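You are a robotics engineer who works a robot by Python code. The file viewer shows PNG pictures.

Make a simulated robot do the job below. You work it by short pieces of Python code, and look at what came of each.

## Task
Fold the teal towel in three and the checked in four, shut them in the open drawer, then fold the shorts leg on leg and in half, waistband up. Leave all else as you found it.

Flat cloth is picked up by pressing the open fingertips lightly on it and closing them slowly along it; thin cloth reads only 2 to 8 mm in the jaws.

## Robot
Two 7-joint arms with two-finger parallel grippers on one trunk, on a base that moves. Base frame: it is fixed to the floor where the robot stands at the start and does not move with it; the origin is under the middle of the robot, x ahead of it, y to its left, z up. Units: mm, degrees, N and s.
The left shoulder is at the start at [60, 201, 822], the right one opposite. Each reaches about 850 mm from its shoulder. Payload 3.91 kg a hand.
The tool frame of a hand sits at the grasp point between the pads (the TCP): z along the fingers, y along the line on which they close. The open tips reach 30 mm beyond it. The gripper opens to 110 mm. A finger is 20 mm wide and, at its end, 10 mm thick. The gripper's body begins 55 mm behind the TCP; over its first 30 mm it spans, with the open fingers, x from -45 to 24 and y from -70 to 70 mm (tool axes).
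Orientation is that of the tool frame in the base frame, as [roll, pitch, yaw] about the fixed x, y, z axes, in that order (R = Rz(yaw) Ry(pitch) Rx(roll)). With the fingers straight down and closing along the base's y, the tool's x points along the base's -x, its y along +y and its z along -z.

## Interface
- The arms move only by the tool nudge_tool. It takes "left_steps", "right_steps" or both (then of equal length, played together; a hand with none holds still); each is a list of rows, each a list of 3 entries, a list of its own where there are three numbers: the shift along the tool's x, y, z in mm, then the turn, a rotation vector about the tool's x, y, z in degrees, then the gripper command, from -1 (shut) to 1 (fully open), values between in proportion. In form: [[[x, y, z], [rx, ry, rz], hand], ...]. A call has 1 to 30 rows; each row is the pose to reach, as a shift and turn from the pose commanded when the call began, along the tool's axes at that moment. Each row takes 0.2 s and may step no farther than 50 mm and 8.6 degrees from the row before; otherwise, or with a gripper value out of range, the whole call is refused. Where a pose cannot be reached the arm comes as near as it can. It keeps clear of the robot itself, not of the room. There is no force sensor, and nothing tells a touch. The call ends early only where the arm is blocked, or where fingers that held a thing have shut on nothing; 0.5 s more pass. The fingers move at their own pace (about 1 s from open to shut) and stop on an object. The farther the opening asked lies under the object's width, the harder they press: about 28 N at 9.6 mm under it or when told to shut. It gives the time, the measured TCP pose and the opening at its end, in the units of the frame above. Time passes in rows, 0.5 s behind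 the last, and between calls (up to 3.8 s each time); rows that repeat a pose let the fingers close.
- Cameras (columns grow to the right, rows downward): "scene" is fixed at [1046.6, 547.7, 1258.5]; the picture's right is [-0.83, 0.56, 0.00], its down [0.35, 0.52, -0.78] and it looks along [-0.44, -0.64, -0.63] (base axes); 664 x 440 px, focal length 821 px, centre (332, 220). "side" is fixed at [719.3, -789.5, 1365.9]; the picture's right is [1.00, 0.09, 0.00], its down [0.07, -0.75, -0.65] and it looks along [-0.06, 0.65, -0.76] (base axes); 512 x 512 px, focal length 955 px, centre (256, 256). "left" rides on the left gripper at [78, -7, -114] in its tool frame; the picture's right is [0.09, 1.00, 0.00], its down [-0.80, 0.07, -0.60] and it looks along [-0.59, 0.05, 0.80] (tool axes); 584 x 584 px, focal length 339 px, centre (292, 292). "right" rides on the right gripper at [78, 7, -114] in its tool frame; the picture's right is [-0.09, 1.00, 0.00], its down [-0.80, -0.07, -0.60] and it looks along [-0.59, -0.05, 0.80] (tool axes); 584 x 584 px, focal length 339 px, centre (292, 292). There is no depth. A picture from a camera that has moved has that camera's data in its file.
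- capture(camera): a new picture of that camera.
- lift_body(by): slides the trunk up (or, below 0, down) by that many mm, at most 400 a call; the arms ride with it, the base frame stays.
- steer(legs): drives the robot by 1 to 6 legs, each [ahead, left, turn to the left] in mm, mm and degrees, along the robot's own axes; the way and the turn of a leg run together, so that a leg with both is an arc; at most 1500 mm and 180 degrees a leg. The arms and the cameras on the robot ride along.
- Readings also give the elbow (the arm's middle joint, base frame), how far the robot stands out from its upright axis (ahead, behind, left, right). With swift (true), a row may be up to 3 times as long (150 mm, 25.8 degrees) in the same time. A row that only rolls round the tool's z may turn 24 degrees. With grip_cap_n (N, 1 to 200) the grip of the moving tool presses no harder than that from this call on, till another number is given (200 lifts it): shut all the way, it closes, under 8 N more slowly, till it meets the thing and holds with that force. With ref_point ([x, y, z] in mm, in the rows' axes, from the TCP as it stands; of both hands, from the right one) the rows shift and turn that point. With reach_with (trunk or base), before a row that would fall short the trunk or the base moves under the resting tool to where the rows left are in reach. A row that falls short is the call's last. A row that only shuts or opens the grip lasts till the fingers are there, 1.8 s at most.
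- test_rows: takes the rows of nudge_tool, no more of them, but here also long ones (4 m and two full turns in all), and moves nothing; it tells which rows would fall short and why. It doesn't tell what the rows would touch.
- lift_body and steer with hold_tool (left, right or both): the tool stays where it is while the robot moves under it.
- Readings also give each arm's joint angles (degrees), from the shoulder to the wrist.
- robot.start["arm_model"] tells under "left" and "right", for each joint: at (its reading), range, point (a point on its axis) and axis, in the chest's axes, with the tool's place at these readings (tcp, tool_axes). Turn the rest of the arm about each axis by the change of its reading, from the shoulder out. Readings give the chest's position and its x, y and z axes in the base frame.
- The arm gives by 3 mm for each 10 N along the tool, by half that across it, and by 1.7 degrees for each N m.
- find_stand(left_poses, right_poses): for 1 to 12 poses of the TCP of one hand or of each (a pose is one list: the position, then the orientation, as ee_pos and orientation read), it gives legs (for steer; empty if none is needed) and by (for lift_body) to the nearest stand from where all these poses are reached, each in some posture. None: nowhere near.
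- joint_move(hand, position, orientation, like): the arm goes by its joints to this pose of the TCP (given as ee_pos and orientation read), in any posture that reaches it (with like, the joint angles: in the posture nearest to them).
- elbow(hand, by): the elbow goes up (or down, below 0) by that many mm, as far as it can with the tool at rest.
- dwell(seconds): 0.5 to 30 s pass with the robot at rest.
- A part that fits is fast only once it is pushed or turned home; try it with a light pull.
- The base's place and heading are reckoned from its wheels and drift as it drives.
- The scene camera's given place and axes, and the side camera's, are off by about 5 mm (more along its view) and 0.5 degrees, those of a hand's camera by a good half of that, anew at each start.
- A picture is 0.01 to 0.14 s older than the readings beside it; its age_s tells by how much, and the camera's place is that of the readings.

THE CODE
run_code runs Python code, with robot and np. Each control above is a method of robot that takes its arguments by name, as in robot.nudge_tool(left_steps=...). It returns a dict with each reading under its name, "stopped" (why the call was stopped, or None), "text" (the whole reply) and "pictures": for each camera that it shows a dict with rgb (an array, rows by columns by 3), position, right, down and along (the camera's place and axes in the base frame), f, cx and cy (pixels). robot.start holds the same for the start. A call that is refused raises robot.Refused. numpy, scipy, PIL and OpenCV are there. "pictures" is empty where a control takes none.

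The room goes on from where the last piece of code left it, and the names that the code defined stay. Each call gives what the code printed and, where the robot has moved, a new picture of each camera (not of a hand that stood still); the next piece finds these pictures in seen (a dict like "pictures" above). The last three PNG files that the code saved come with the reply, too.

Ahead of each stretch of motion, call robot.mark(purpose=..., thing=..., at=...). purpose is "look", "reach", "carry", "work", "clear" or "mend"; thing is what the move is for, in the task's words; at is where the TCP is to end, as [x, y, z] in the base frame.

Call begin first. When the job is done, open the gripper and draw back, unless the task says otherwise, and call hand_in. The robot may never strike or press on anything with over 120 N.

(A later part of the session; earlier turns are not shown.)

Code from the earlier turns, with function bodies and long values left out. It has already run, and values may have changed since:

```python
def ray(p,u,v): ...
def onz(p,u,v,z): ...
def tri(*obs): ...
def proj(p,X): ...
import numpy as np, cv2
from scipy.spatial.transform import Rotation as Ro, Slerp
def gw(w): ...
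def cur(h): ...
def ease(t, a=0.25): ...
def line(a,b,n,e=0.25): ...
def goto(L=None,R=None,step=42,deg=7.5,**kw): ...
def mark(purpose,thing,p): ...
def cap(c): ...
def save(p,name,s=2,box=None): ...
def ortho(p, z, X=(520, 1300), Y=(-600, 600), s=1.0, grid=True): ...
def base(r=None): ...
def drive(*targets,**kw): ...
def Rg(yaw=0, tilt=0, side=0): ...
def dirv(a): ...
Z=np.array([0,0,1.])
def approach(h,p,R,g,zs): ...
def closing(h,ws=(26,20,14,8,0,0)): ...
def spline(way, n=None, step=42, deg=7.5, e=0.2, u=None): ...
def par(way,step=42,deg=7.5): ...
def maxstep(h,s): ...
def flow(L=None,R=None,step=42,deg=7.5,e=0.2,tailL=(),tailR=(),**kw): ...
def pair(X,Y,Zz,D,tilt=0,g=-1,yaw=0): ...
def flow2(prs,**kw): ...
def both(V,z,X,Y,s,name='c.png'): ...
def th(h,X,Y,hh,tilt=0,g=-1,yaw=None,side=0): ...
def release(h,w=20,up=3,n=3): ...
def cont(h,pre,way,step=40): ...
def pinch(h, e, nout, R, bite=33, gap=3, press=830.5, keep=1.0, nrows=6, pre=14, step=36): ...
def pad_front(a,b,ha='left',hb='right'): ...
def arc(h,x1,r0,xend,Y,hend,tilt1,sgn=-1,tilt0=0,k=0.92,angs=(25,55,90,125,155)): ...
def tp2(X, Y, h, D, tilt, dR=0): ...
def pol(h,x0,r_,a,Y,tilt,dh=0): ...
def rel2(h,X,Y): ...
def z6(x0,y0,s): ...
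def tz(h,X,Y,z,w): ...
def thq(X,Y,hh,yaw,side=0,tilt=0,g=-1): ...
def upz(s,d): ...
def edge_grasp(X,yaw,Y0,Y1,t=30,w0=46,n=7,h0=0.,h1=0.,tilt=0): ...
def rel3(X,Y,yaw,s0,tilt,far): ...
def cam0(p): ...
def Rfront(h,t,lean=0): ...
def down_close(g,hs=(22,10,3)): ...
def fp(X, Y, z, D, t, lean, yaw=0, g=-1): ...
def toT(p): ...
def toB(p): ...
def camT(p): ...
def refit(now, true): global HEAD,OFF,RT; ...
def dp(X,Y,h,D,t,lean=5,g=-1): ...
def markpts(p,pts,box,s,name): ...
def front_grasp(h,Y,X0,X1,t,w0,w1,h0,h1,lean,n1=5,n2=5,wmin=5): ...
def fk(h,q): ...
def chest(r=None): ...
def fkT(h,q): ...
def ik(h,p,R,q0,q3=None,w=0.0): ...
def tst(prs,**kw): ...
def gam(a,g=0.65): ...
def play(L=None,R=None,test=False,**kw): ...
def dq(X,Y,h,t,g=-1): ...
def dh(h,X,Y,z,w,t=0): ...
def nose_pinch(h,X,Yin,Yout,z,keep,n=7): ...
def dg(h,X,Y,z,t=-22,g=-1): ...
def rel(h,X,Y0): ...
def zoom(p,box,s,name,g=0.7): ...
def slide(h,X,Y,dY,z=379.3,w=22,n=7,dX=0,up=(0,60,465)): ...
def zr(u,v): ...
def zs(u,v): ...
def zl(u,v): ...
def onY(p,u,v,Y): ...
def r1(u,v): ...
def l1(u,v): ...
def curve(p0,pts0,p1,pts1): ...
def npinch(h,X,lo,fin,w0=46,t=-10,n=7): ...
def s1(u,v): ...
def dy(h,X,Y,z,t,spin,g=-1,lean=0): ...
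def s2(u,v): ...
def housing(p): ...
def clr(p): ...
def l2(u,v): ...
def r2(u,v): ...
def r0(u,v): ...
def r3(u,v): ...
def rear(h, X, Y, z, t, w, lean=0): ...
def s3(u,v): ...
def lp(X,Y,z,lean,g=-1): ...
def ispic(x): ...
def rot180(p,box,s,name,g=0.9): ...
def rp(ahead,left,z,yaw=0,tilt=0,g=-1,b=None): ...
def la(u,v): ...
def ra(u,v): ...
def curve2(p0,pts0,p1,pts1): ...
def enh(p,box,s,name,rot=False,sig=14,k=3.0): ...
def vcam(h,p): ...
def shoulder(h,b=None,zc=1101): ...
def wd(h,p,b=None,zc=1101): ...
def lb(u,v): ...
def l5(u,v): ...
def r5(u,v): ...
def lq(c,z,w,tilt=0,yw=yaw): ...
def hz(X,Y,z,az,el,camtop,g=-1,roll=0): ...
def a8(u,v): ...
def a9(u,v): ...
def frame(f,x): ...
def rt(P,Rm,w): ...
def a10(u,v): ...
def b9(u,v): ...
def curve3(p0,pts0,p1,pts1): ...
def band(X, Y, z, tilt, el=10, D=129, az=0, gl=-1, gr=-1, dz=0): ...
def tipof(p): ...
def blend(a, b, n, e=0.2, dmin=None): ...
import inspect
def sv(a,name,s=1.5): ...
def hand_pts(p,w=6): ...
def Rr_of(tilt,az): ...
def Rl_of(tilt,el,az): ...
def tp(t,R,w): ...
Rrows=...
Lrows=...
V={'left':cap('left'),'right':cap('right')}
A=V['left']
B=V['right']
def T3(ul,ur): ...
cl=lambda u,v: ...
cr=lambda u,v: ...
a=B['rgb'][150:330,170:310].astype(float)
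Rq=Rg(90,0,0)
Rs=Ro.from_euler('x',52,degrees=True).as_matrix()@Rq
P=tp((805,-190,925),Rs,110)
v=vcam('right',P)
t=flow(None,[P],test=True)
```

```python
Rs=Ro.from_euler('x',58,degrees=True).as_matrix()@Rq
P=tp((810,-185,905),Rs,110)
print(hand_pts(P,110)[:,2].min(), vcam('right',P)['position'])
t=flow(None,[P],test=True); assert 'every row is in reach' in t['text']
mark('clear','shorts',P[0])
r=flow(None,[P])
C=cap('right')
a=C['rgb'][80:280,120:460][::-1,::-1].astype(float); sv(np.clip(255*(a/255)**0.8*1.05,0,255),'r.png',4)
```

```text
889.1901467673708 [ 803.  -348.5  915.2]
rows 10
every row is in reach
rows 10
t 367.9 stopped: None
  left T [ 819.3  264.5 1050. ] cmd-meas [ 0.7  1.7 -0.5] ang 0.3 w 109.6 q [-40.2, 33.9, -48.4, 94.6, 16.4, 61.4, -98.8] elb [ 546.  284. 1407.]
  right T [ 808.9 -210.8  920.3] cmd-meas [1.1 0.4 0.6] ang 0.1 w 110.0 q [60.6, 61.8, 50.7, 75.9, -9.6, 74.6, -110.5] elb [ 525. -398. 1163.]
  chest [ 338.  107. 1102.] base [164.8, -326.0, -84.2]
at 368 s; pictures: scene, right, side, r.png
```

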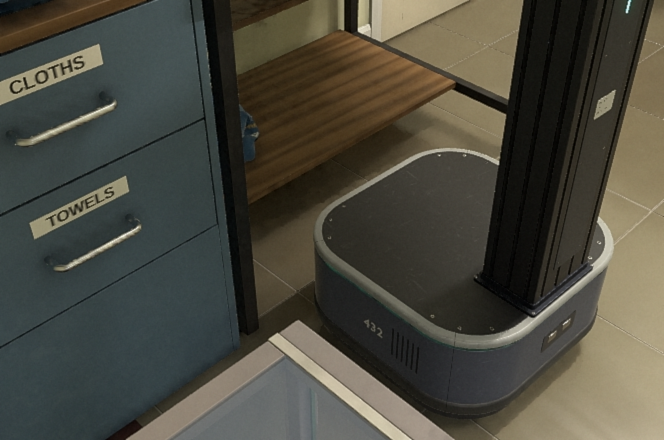

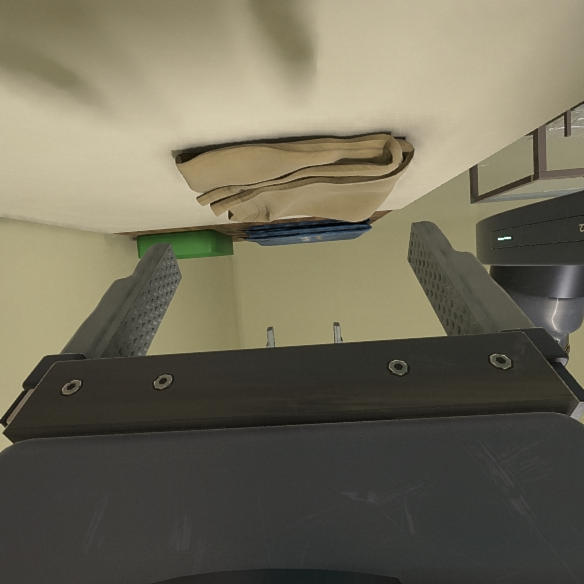

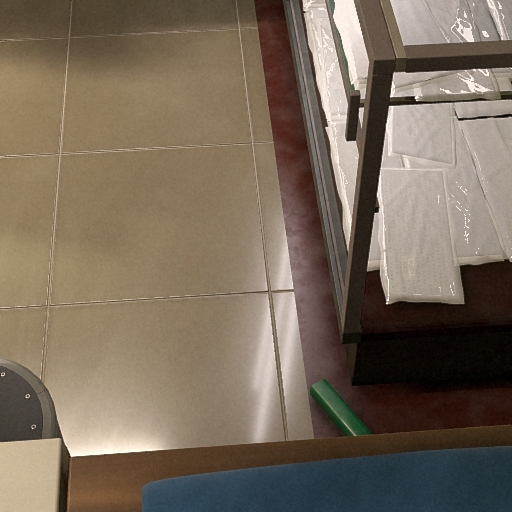

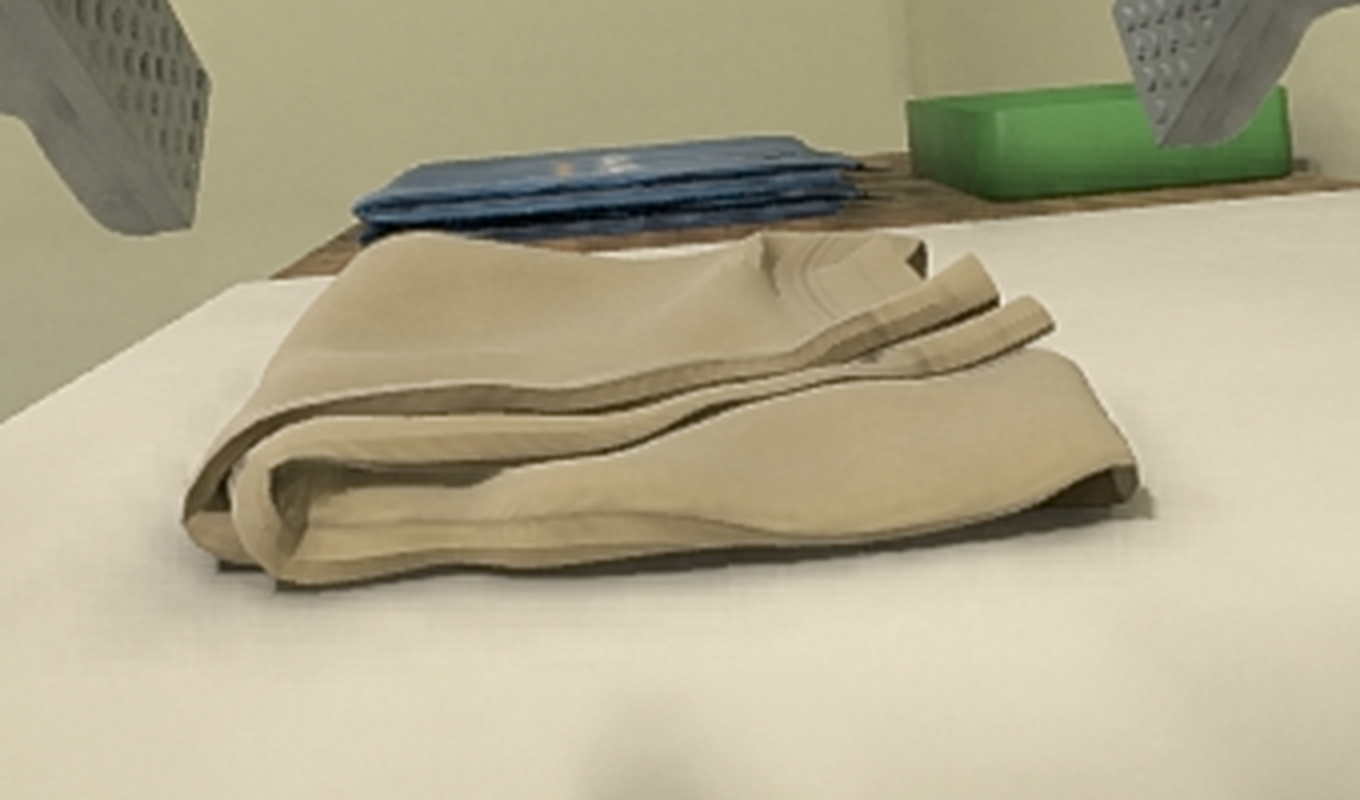

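```python
ims=[cap('right')['rgb'].astype(float) for _ in range(6)]
m=np.mean(ims,0)
a=m[125:185,160:290][::-1,::-1]; sv(np.clip(255*(a/255)**0.55*1.1,0,255),'r.png',11)
a=m[120:185,280:425][::-1,::-1]; sv(np.clip(255*(a/255)**0.55*1.1,0,255),'r2.png',10)
o=ortho(B,822,(840,950),(-70,240),4).astype(float); sv(np.clip((o-60)*2.0,0,255),'o.png',1)
```

```text
at 368 s; pictures: r.png, r2.png, o.png
```

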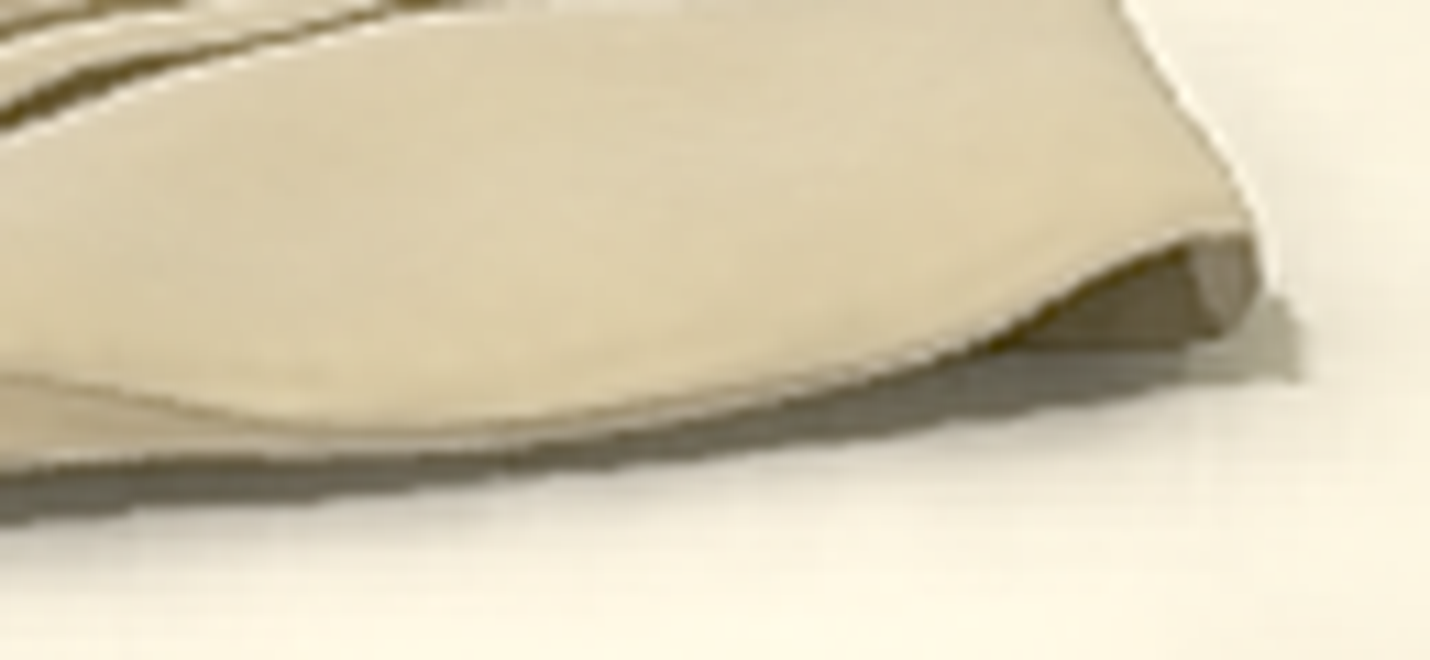

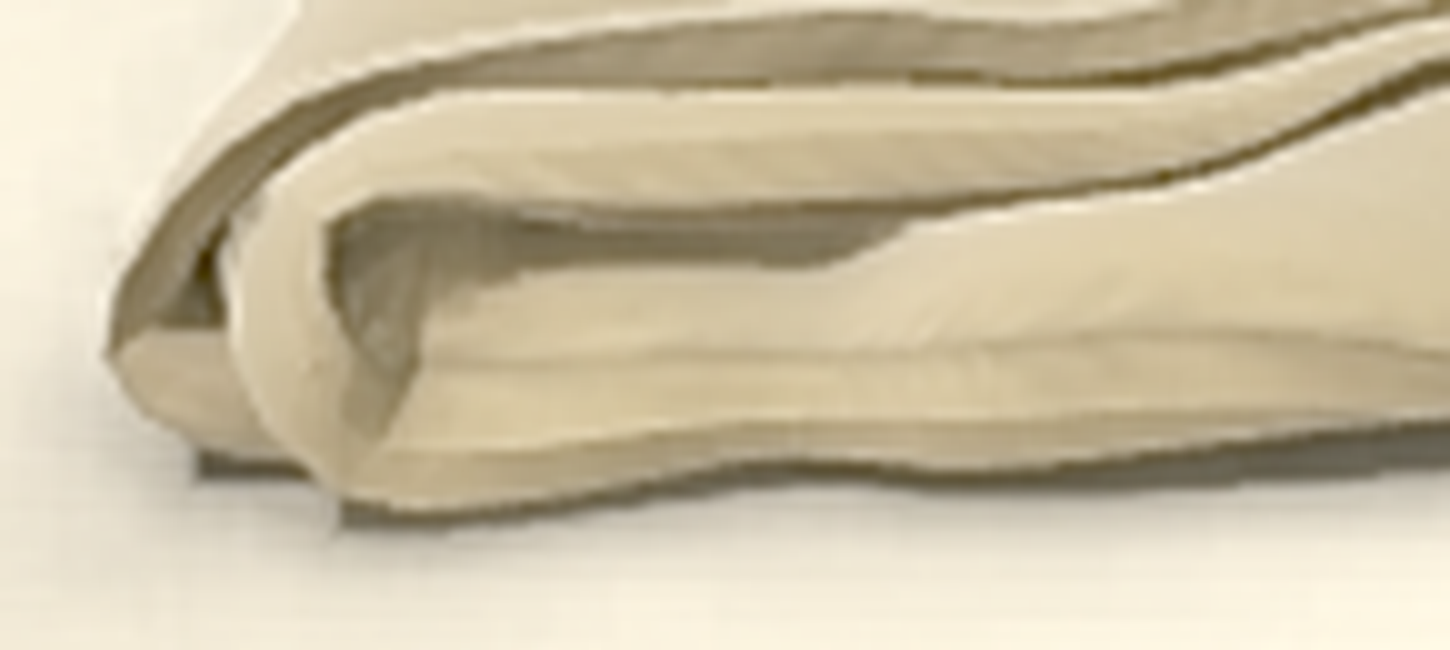

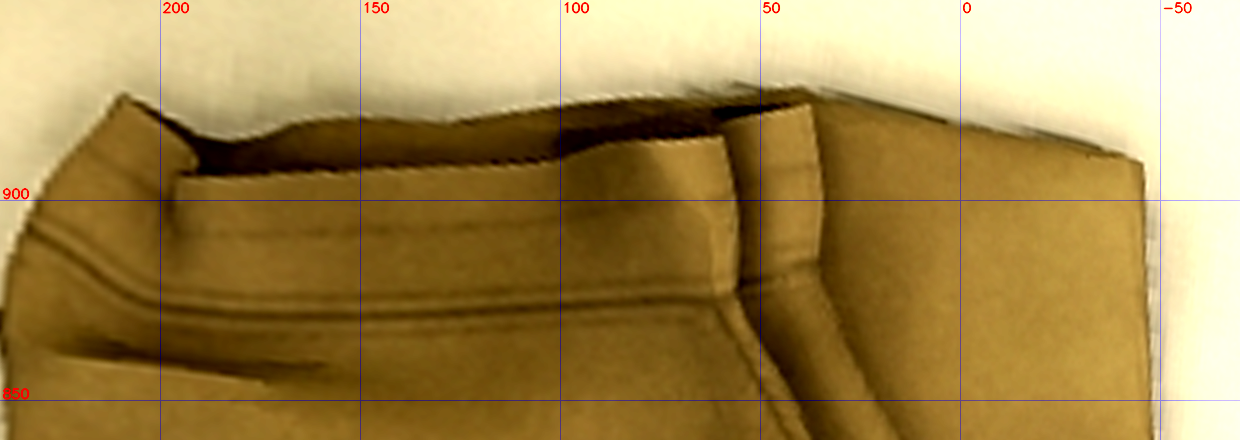

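```python
cz=lambda u,v:(459.5-u/4,279.5-v/4)
def onY(p,uv,Y):
    o,d=ray(p,*uv); return (o+d*(Y-o[1])/d[1]).round()
for name,uv in dict(a=(330,495),b=(450,487),c=(620,450),d=(740,402),e=(830,383),f=(930,378),g=(1030,350),h=(1075,365),corner=(1130,466),cornerlow=(1130,500),seam1=(650,512),seam2=(820,537),seam3=(1000,510),bandfar=(1050,325),bandfar_top=(1030,297),bandnear=(997,298),bandnear_top=(972,255),waistlow1=(620,445),waistlow2=(400,463)).items():
    print(name,[tuple(onY(C,cz(*uv),Y)[[0,2]]) for Y in (-45,-20,5,35,55)])
```

```text
a [(np.float64(736.0), np.float64(826.0)), (np.float64(730.0), np.float64(819.0)), (np.float64(725.0), np.float64(811.0)), (np.float64(718.0), np.float64(803.0)), (np.float64(714.0), np.float64(797.0))]
b [(np.float64(761.0), np.float64(826.0)), (np.float64(758.0), np.float64(818.0)), (np.float64(755.0), np.float64(811.0)), (np.float64(751.0), np.float64(802.0)), (np.float64(748.0), np.float64(796.0))]
c [(np.float64(799.0), np.float64(830.0)), (np.float64(798.0), np.float64(823.0)), (np.float64(798.0), np.float64(816.0)), (np.float64(798.0), np.float64(808.0)), (np.float64(798.0), np.float64(802.0))]
d [(np.float64(825.0), np.float64(838.0)), (np.float64(827.0), np.float64(832.0)), (np.float64(829.0), np.float64(825.0)), (np.float64(832.0), np.float64(818.0)), (np.float64(833.0), np.float64(813.0))]
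e [(np.float64(846.0), np.float64(841.0)), (np.float64(849.0), np.float64(834.0)), (np.float64(853.0), np.float64(828.0)), (np.float64(857.0), np.float64(821.0)), (np.float64(860.0), np.float64(816.0))]
f [(np.float64(868.0), np.float64(840.0)), (np.float64(873.0), np.float64(834.0)), (np.float64(879.0), np.float64(827.0)), (np.float64(885.0), np.float64(820.0)), (np.float64(890.0), np.float64(815.0))]
g [(np.float64(891.0), np.float64(844.0)), (np.float64(898.0), np.float64(838.0)), (np.float64(906.0), np.float64(832.0)), (np.float64(914.0), np.float64(825.0)), (np.float64(920.0), np.float64(821.0))]
h [(np.float64(901.0), np.float64(840.0)), (np.float64(909.0), np.float64(834.0)), (np.float64(917.0), np.float64(827.0)), (np.float64(927.0), np.float64(820.0)), (np.float64(933.0), np.float64(815.0))]
corner [(np.float64(911.0), np.float64(817.0)), (np.float64(920.0), np.float64(809.0)), (np.float64(929.0), np.float64(801.0)), (np.float64(940.0), np.float64(791.0)), (np.float64(947.0), np.float64(785.0))]
cornerlow [(np.float64(910.0), np.float64(810.0)), (np.float64(919.0), np.float64(801.0)), (np.float64(928.0), np.float64(792.0)), (np.float64(939.0), np.float64(782.0)), (np.float64(946.0), np.float64(775.0))]
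seam1 [(np.float64(804.0), np.float64(816.0)), (np.float64(804.0), np.float64(808.0)), (np.float64(805.0), np.float64(800.0)), (np.float64(805.0), np.float64(791.0)), (np.float64(805.0), np.float64(784.0))]
seam2 [(np.float64(841.0), np.float64(808.0)), (np.float64(844.0), np.float64(799.0)), (np.float64(847.0), np.float64(790.0)), (np.float64(851.0), np.float64(780.0)), (np.float64(854.0), np.float64(773.0))]
seam3 [(np.float64(881.0), np.float64(810.0)), (np.float64(887.0), np.float64(802.0)), (np.float64(894.0), np.float64(793.0)), (np.float64(902.0), np.float64(783.0)), (np.float64(907.0), np.float64(776.0))]
bandfar [(np.float64(896.0), np.float64(849.0)), (np.float64(904.0), np.float64(844.0)), (np.float64(911.0), np.float64(838.0)), (np.float64(921.0), np.float64(832.0)), (np.float64(927.0), np.float64(827.0))]
bandfar_top [(np.float64(892.0), np.float64(855.0)), (np.float64(899.0), np.float64(851.0)), (np.float64(907.0), np.float64(846.0)), (np.float64(916.0), np.float64(840.0)), (np.float64(922.0), np.float64(836.0))]
bandnear [(np.float64(884.0), np.float64(856.0)), (np.float64(891.0), np.float64(851.0)), (np.float64(898.0), np.float64(846.0)), (np.float64(906.0), np.float64(840.0)), (np.float64(912.0), np.float64(836.0))]
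bandnear_top [(np.float64(880.0), np.float64(866.0)), (np.float64(886.0), np.float64(862.0)), (np.float64(893.0), np.float64(858.0)), (np.float64(900.0), np.float64(853.0)), (np.float64(905.0), np.float64(849.0))]
waistlow1 [(np.float64(799.0), np.float64(831.0)), (np.float64(798.0), np.float64(824.0)), (np.float64(798.0), np.float64(817.0)), (np.float64(798.0), np.float64(809.0)), (np.float64(798.0), np.float64(804.0))]
waistlow2 [(np.float64(751.0), np.float64(831.0)), (np.float64(747.0), np.float64(825.0)), (np.float64(743.0), np.float64(818.0)), (np.float64(738.0), np.float64(810.0)), (np.float64(734.0), np.float64(804.0))]
at 368 s; pictures: none, as the robot has not moved
```

```python
import cv2
def shade(p,z,X,Y,s,lo,hi):
    o=ortho(p,z,X,Y,s).astype(np.float32); g=cv2.medianBlur(o[:,:,0].astype(np.uint8),7).astype(np.float32); g=cv2.GaussianBlur(g,(0,0),3)
    return cv2.applyColorMap(np.clip((g-lo)/(hi-lo)*255,0,255).astype(np.uint8),cv2.COLORMAP_TURBO)[:,:,::-1]
Cm=dict(C); Cm['rgb']=m.astype(np.uint8)
a=shade(B,820,(740,940),(-60,80),4,80,175); b=shade(Cm,818,(740,940),(-60,80),4,120,200)
c=ortho(B,820,(740,940),(-60,80),4)
sv(np.concatenate([c,a,b],1),'o.png',1)
```

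```text
at 368 s; pictures: o.png
```

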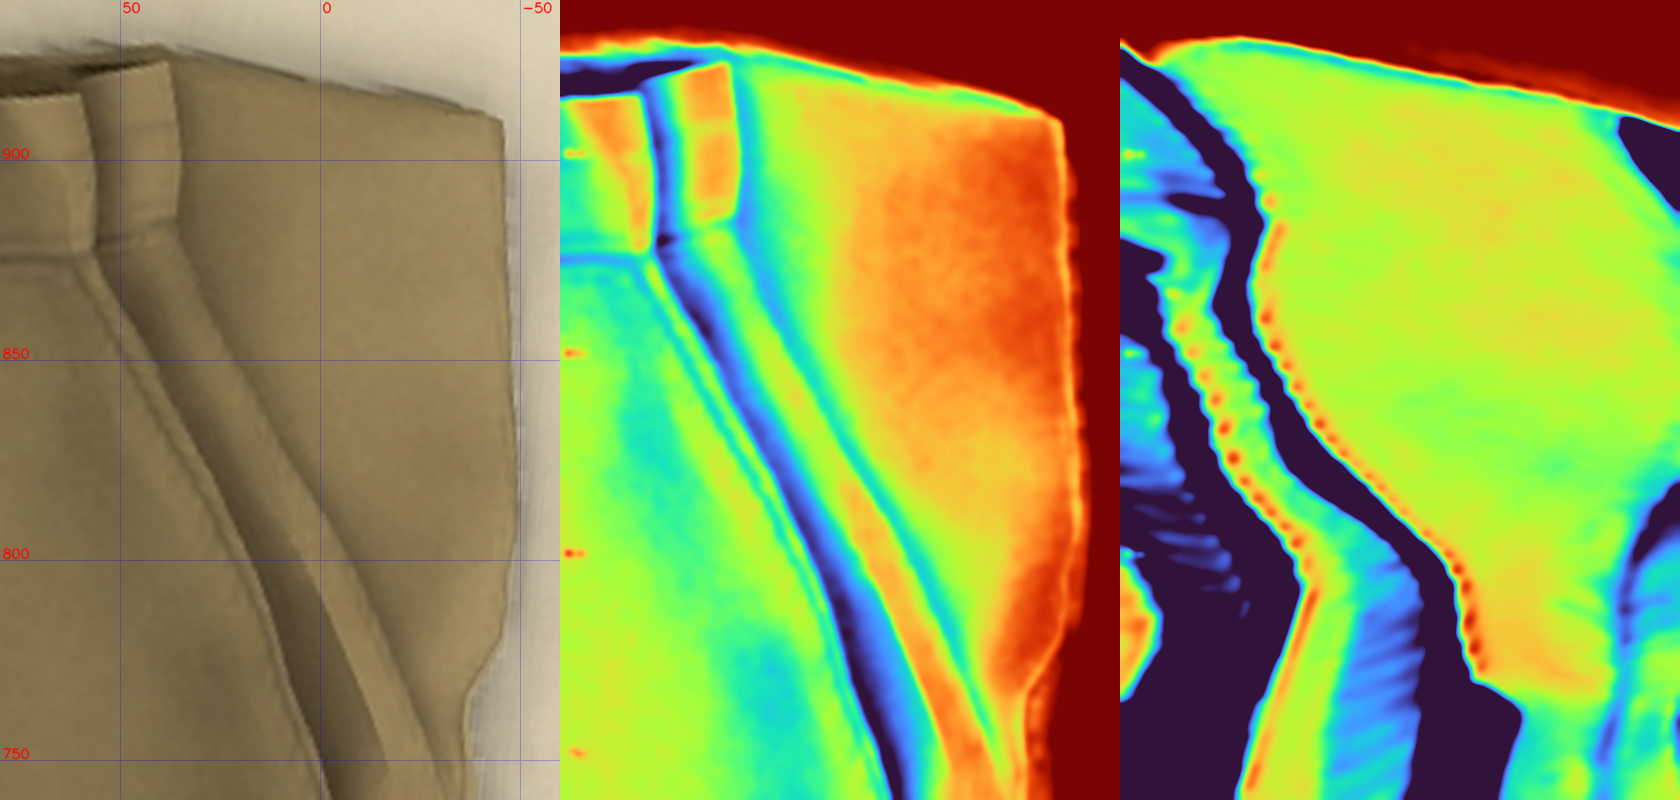

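```python
Rp=Rg(0,0,4)
s,cl_=pinch('left',np.array([860.,-48.5,0]),np.array([0,-1.,0]),Rp,bite=34,gap=4,press=831.5,nrows=7,pre=26)
# approach with a via point so that the hand comes down from above the band
via=(np.array([856.,-5,935]),Rg(-12,0,2),gw(50))
s=spline([cur('left'),via,s[-4]],step=38)+[(s[-4][0]-Z*11,Rp,s[-4][2])]+s[-3:]
p0=tipof(cl_[-1]); print(p0,len(s),len(cl_),maxstep('left',s))
up=[tp(p0+[0,0,6],Rg(0,0,4),0),tp(p0+[0,1,18],Rg(0,0,2),0),tp(p0+[-1,4,34],Rg(0,0,-1),0),tp(p0+[-2,9,50],Rg(0,0,-5),0),tp(p0+[-3,15,62],Rg(0,0,-8),0),tp(p0+[-4,18,67],Rg(0,0,-10),0)]
up=[(a,b,-1) for a,b,c in up]
for p in s: print(tipof(p).round(),round(p[2],2))
print(len(s)+len(cl_)+len(up))
t=play(s+cl_,None,test=True); print(t['text'][:200])
```

```text
[860.  -14.9 801.6] 21 9 (np.float64(30.3057984819496), np.float64(6.991812217257319))
[ 821.  256. 1020.] 0.99
[ 823.  242. 1020.] 0.94
[ 826.  218. 1018.] 0.87
[ 830.  189. 1014.] 0.78
[ 834.  161. 1008.] 0.68
[ 838.  135. 1000.] 0.58
[841. 110. 991.] 0.49
[844.  87. 980.] 0.39
[847.  66. 967.] 0.29
[850.  46. 953.] 0.2
[852.  28. 938.] 0.1
[854.  11. 922.] 0.0
[856.  -4. 904.] -0.09
[858. -17. 878.] -0.19
[859. -25. 850.] -0.25
[860. -30. 833.] -0.3
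[860. -31. 828.] -0.31
[860. -31. 817.] -0.31
[860. -31. 808.] -0.31
[860. -31. 802.] -0.31
[860. -31. 801.] -0.31
36
every row is in reach
every row is in reach
at 368 s; pictures: scene, side
```

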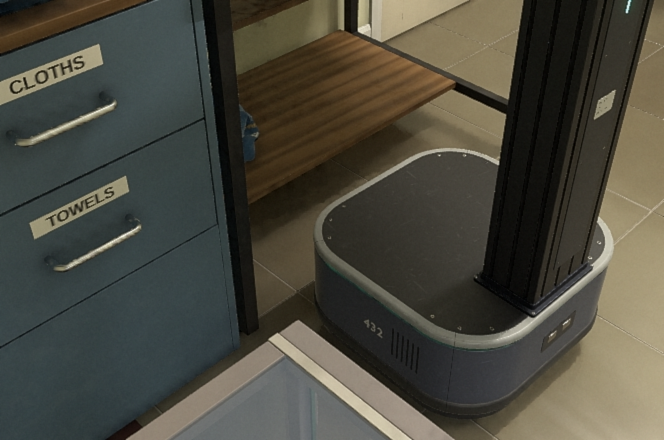

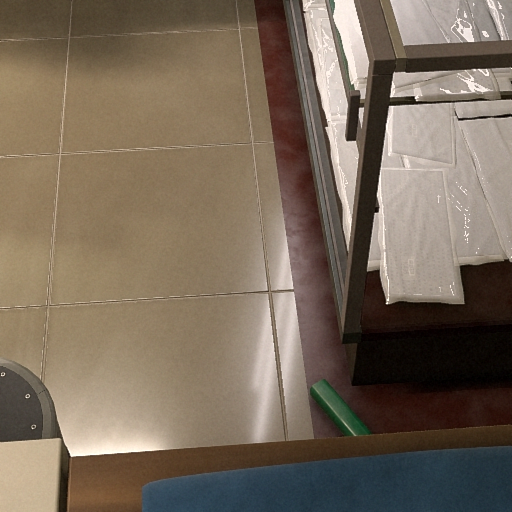

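```python
mark('mend','shorts',cl_[-1][0])
r=play(s,None)
C1=cap('right'); L1=cap('left')
r=play(cl_+up,None)
C2=cap('right'); L2=cap('left')
def rv(p,name,box=(110,100,450,330),s=4,g=0.7):
    a=p['rgb'][box[1]:box[3],box[0]:box[2]][::-1,::-1].astype(float); sv(np.clip(255*(a/255)**g*1.05,0,255),name,s)
rv(C1,'r1.png'); rv(C2,'r2.png')
```

```text
t 372.3 stopped: None
  left T [859.6 -34.4 832.8] cmd-meas [ 0.4  0.9 -1.4] ang 0.5 w 37.8 q [-54.2, 93.4, -54.8, 53.4, 43.4, 65.0, 19.1] elb [ 591.   37. 1177.]
  right T [ 809.  -211.   920.6] cmd-meas [1.  0.6 0.3] ang 0.1 w 110.0 q [60.5, 61.6, 50.7, 76.0, -9.7, 74.4, -110.3] elb [ 525. -398. 1164.]
  chest [ 338.  106. 1102.] base [164.8, -326.1, -84.2]
t 381.5 stopped: None
  left T [855.4   8.7 898.3] cmd-meas [ 0.6 -0.4 -0.1] ang 0.2 w 6.8 q [-53.4, 76.6, -50.6, 73.4, 50.1, 57.2, 1.2] elb [ 591.   80. 1267.]
  right T [ 809.3 -211.1  920.4] cmd-meas [0.7 0.6 0.5] ang 0.1 w 110.0 q [60.5, 61.8, 50.7, 75.9, -9.7, 74.4, -110.4] elb [ 525. -398. 1164.]
  chest [ 338.  106. 1103.] base [164.8, -326.1, -84.2]
at 381 s; pictures: scene, left, side, r1.png, r2.png
```

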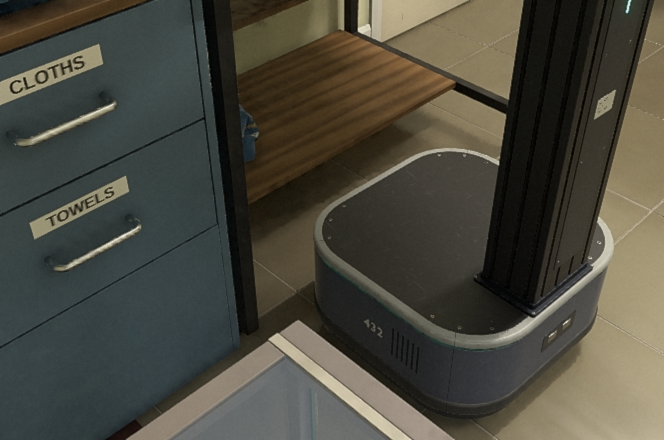

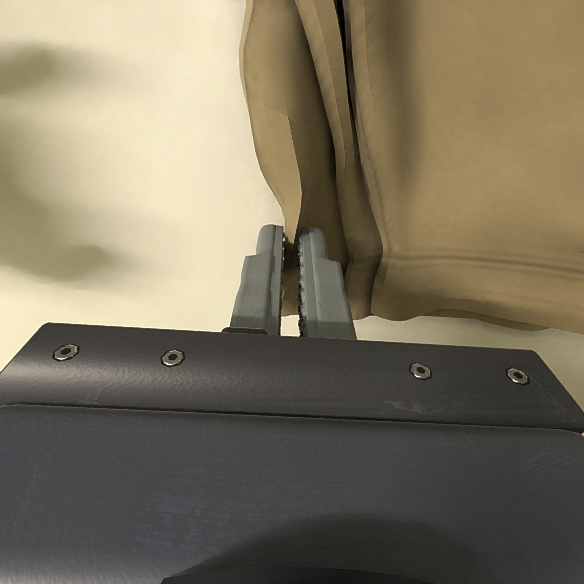

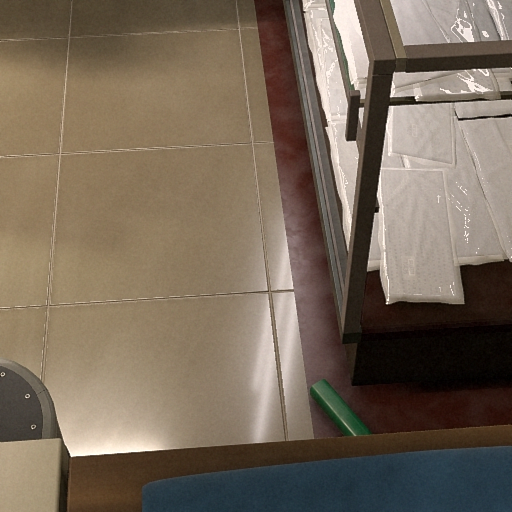

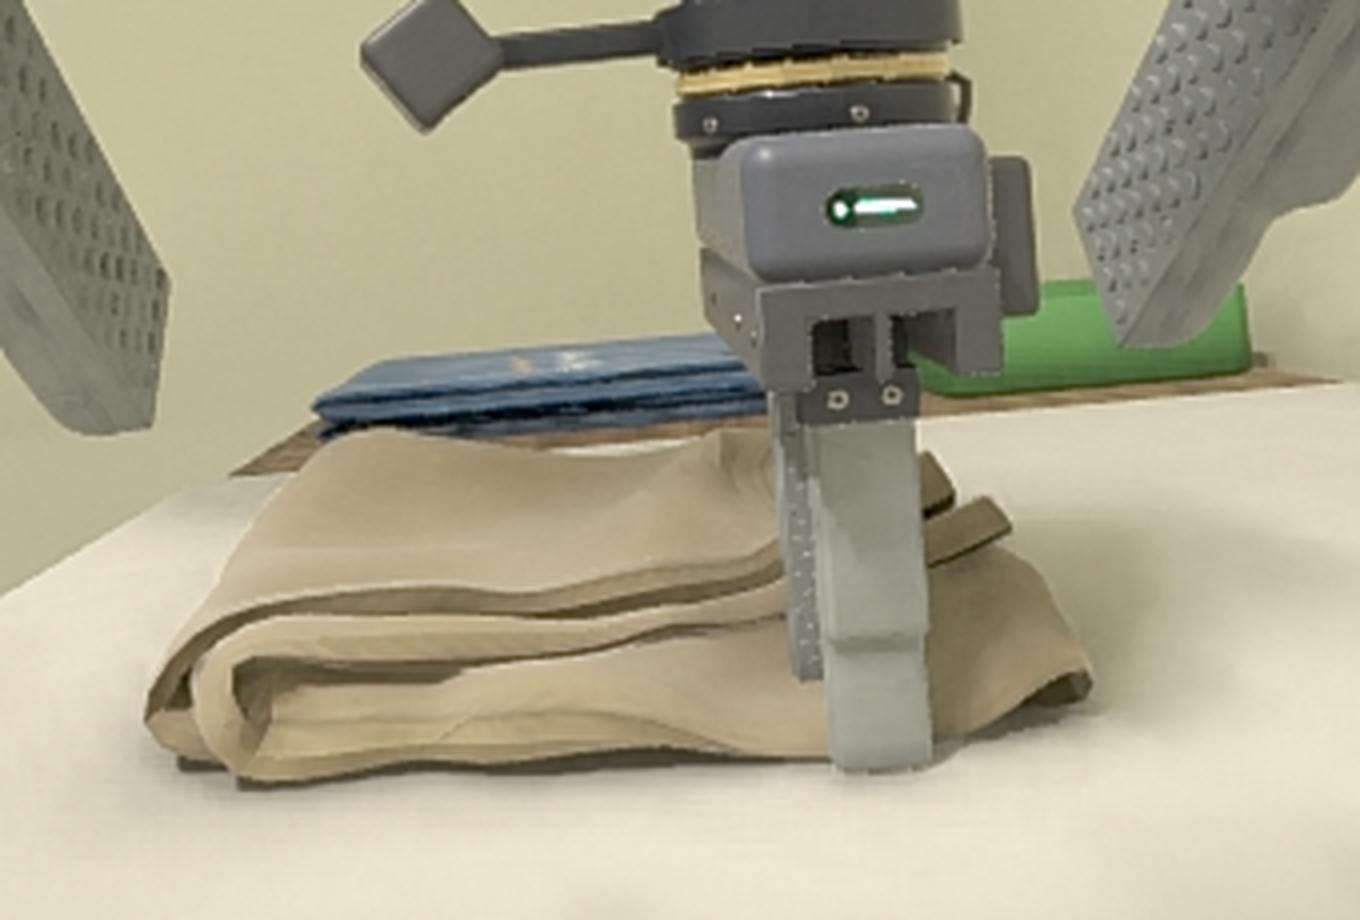

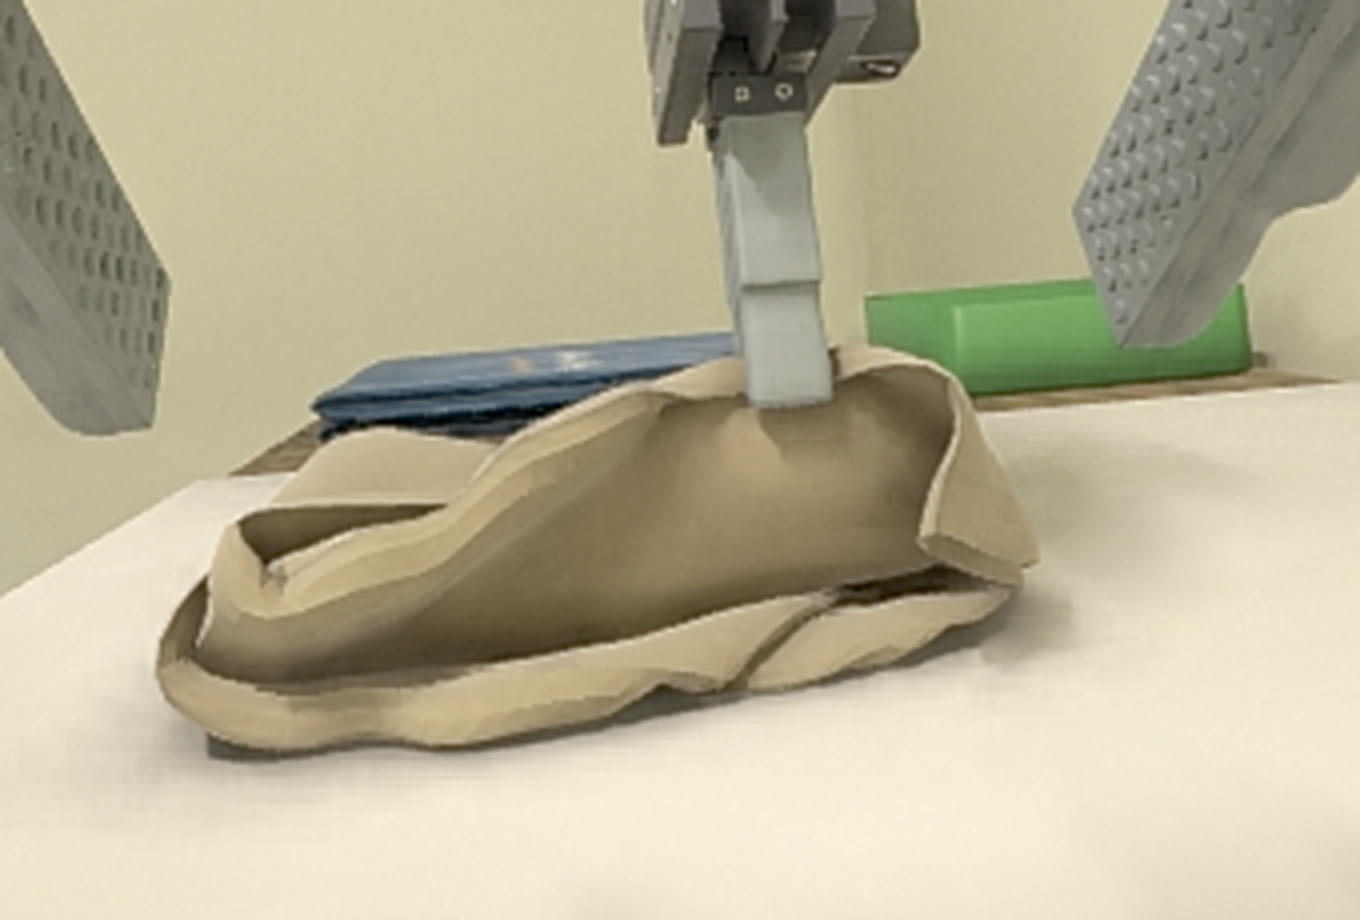

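```python
C2=cap('right')
a=C2['rgb'][145:215,180:310][::-1,::-1].astype(float); sv(np.clip((255*(a/255)**0.6-60)*1.5,0,255),'r.png',11)
cz=lambda u,v:(449.5-u/4,329.5-v/4)
for name,uv,z in [('edge0',(280,750),802),('edge1',(470,745),802),('edge2',(600,715),803),('dent',(660,688),808),('crease foot',(740,690),802),('crease top',(825,597),820),('edge3',(890,665),802),('edge4',(950,630),806),('end',(1020,592),808),('end',(1020,592),815),('gap top',(940,568),820)]:
    print(name,onz(C2,*cz(*uv),z).round())
sv(ortho(C2,806,(680,980),(-80,200),3),'o.png',1)
```

```text
edge0 [725.  -7. 802.]
edge1 [771. -16. 802.]
edge2 [802.  -6. 803.]
dent [817.  -6. 808.]
crease foot [838.   6. 802.]
crease top [864.  18. 820.]
edge3 [879.  15. 802.]
edge4 [899.  27. 806.]
end [927.  51. 808.]
end [919.  25. 815.]
gap top [901.  38. 820.]
at 381 s; pictures: r.png, o.png
```

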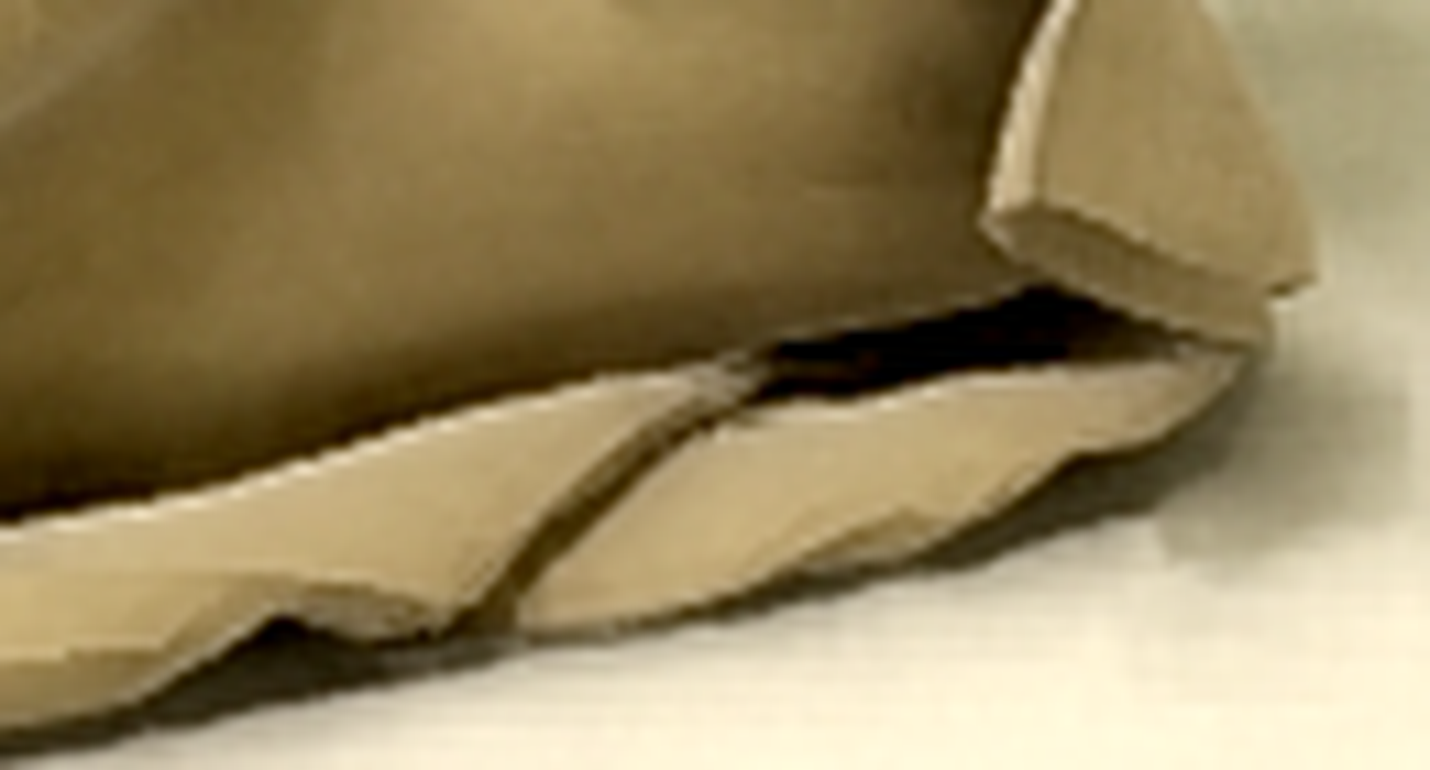

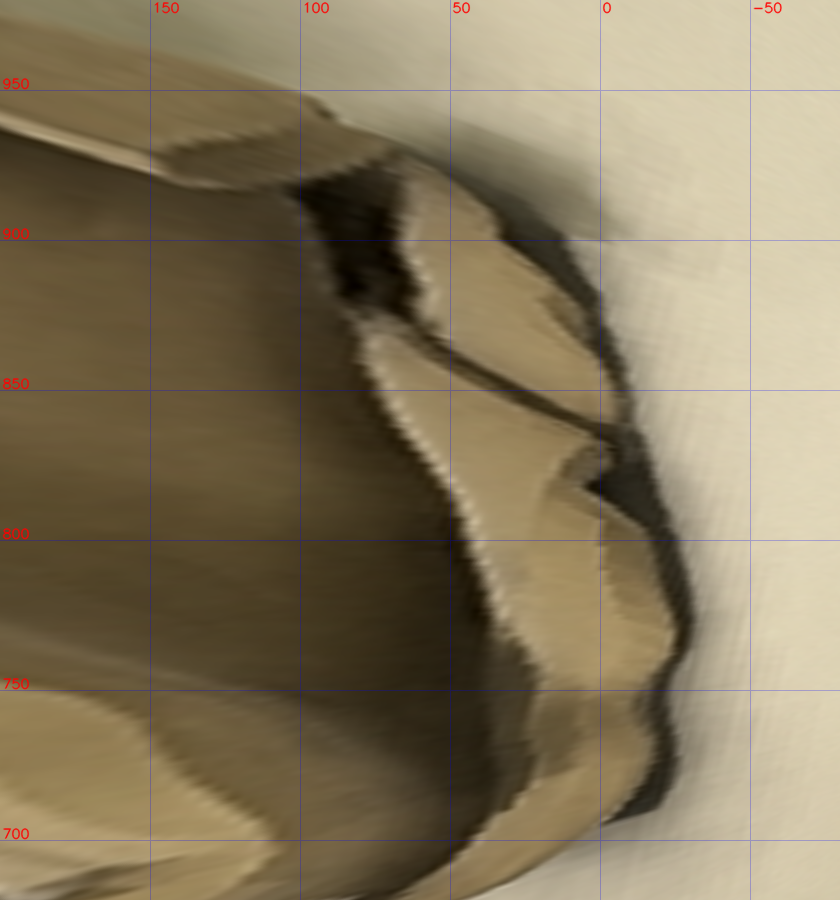

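```python
Lw=[(lambda p:(p[0],p[1],-1))(tp((852,20,896),Rg(0,0,-20),0))]
Rw=[tp((885,-70,858),Rg(90,0,40),80)]
print(Rw[0][1].round(2), hand_pts(Rw[0],80)[:,2].min(), wd('right',Rw[0]), wd('left',Lw[0]))
PL=hand_pts(Lw[0]); PR=hand_pts(Rw[0],80); print(np.linalg.norm(PL[:,None]-PR[None],axis=2).min())
t=flow(Lw,Rw,step=30,test=True); print(t['text'][:100]); assert t['text'].count('every row is in reach')>=1
mark('mend','shorts',Rw[0][0])
r=flow(Lw,Rw,step=30)
C3=cap('right'); L3=cap('left')
rv(C3,'r.png',box=(110,130,470,345),s=4)
sv(ortho(C3,806,(740,980),(-60,140),4),'o.png',1)
```

```text
[[-0.  -1.  -0. ]
 [-0.8  0.   0.6]
 [-0.6  0.  -0.8]] 851.5721239031346 517 494
79.1431398668943
rows 7
every row is in reach
every row is in reach
rows 7
t 383.9 stopped: None
  left T [851.3  30.5 923.8] cmd-meas [ 0.7 -0.2  0.4] ang 0.2 w 6.6 q [-49.3, 67.5, -46.2, 81.7, 54.7, 53.9, -10.0] elb [ 600.  122. 1306.]
  right T [884.9 -88.8 880.6] cmd-meas [ 0.1 -0.5  0.4] ang 0.2 w 81.6 q [36.4, 63.5, 40.2, 76.0, -19.8, 55.2, -92.9] elb [ 625. -324. 1183.]
  chest [ 338.  107. 1103.] base [164.8, -326.1, -84.2]
at 384 s; pictures: scene, right, left, side, r.png, o.png
```

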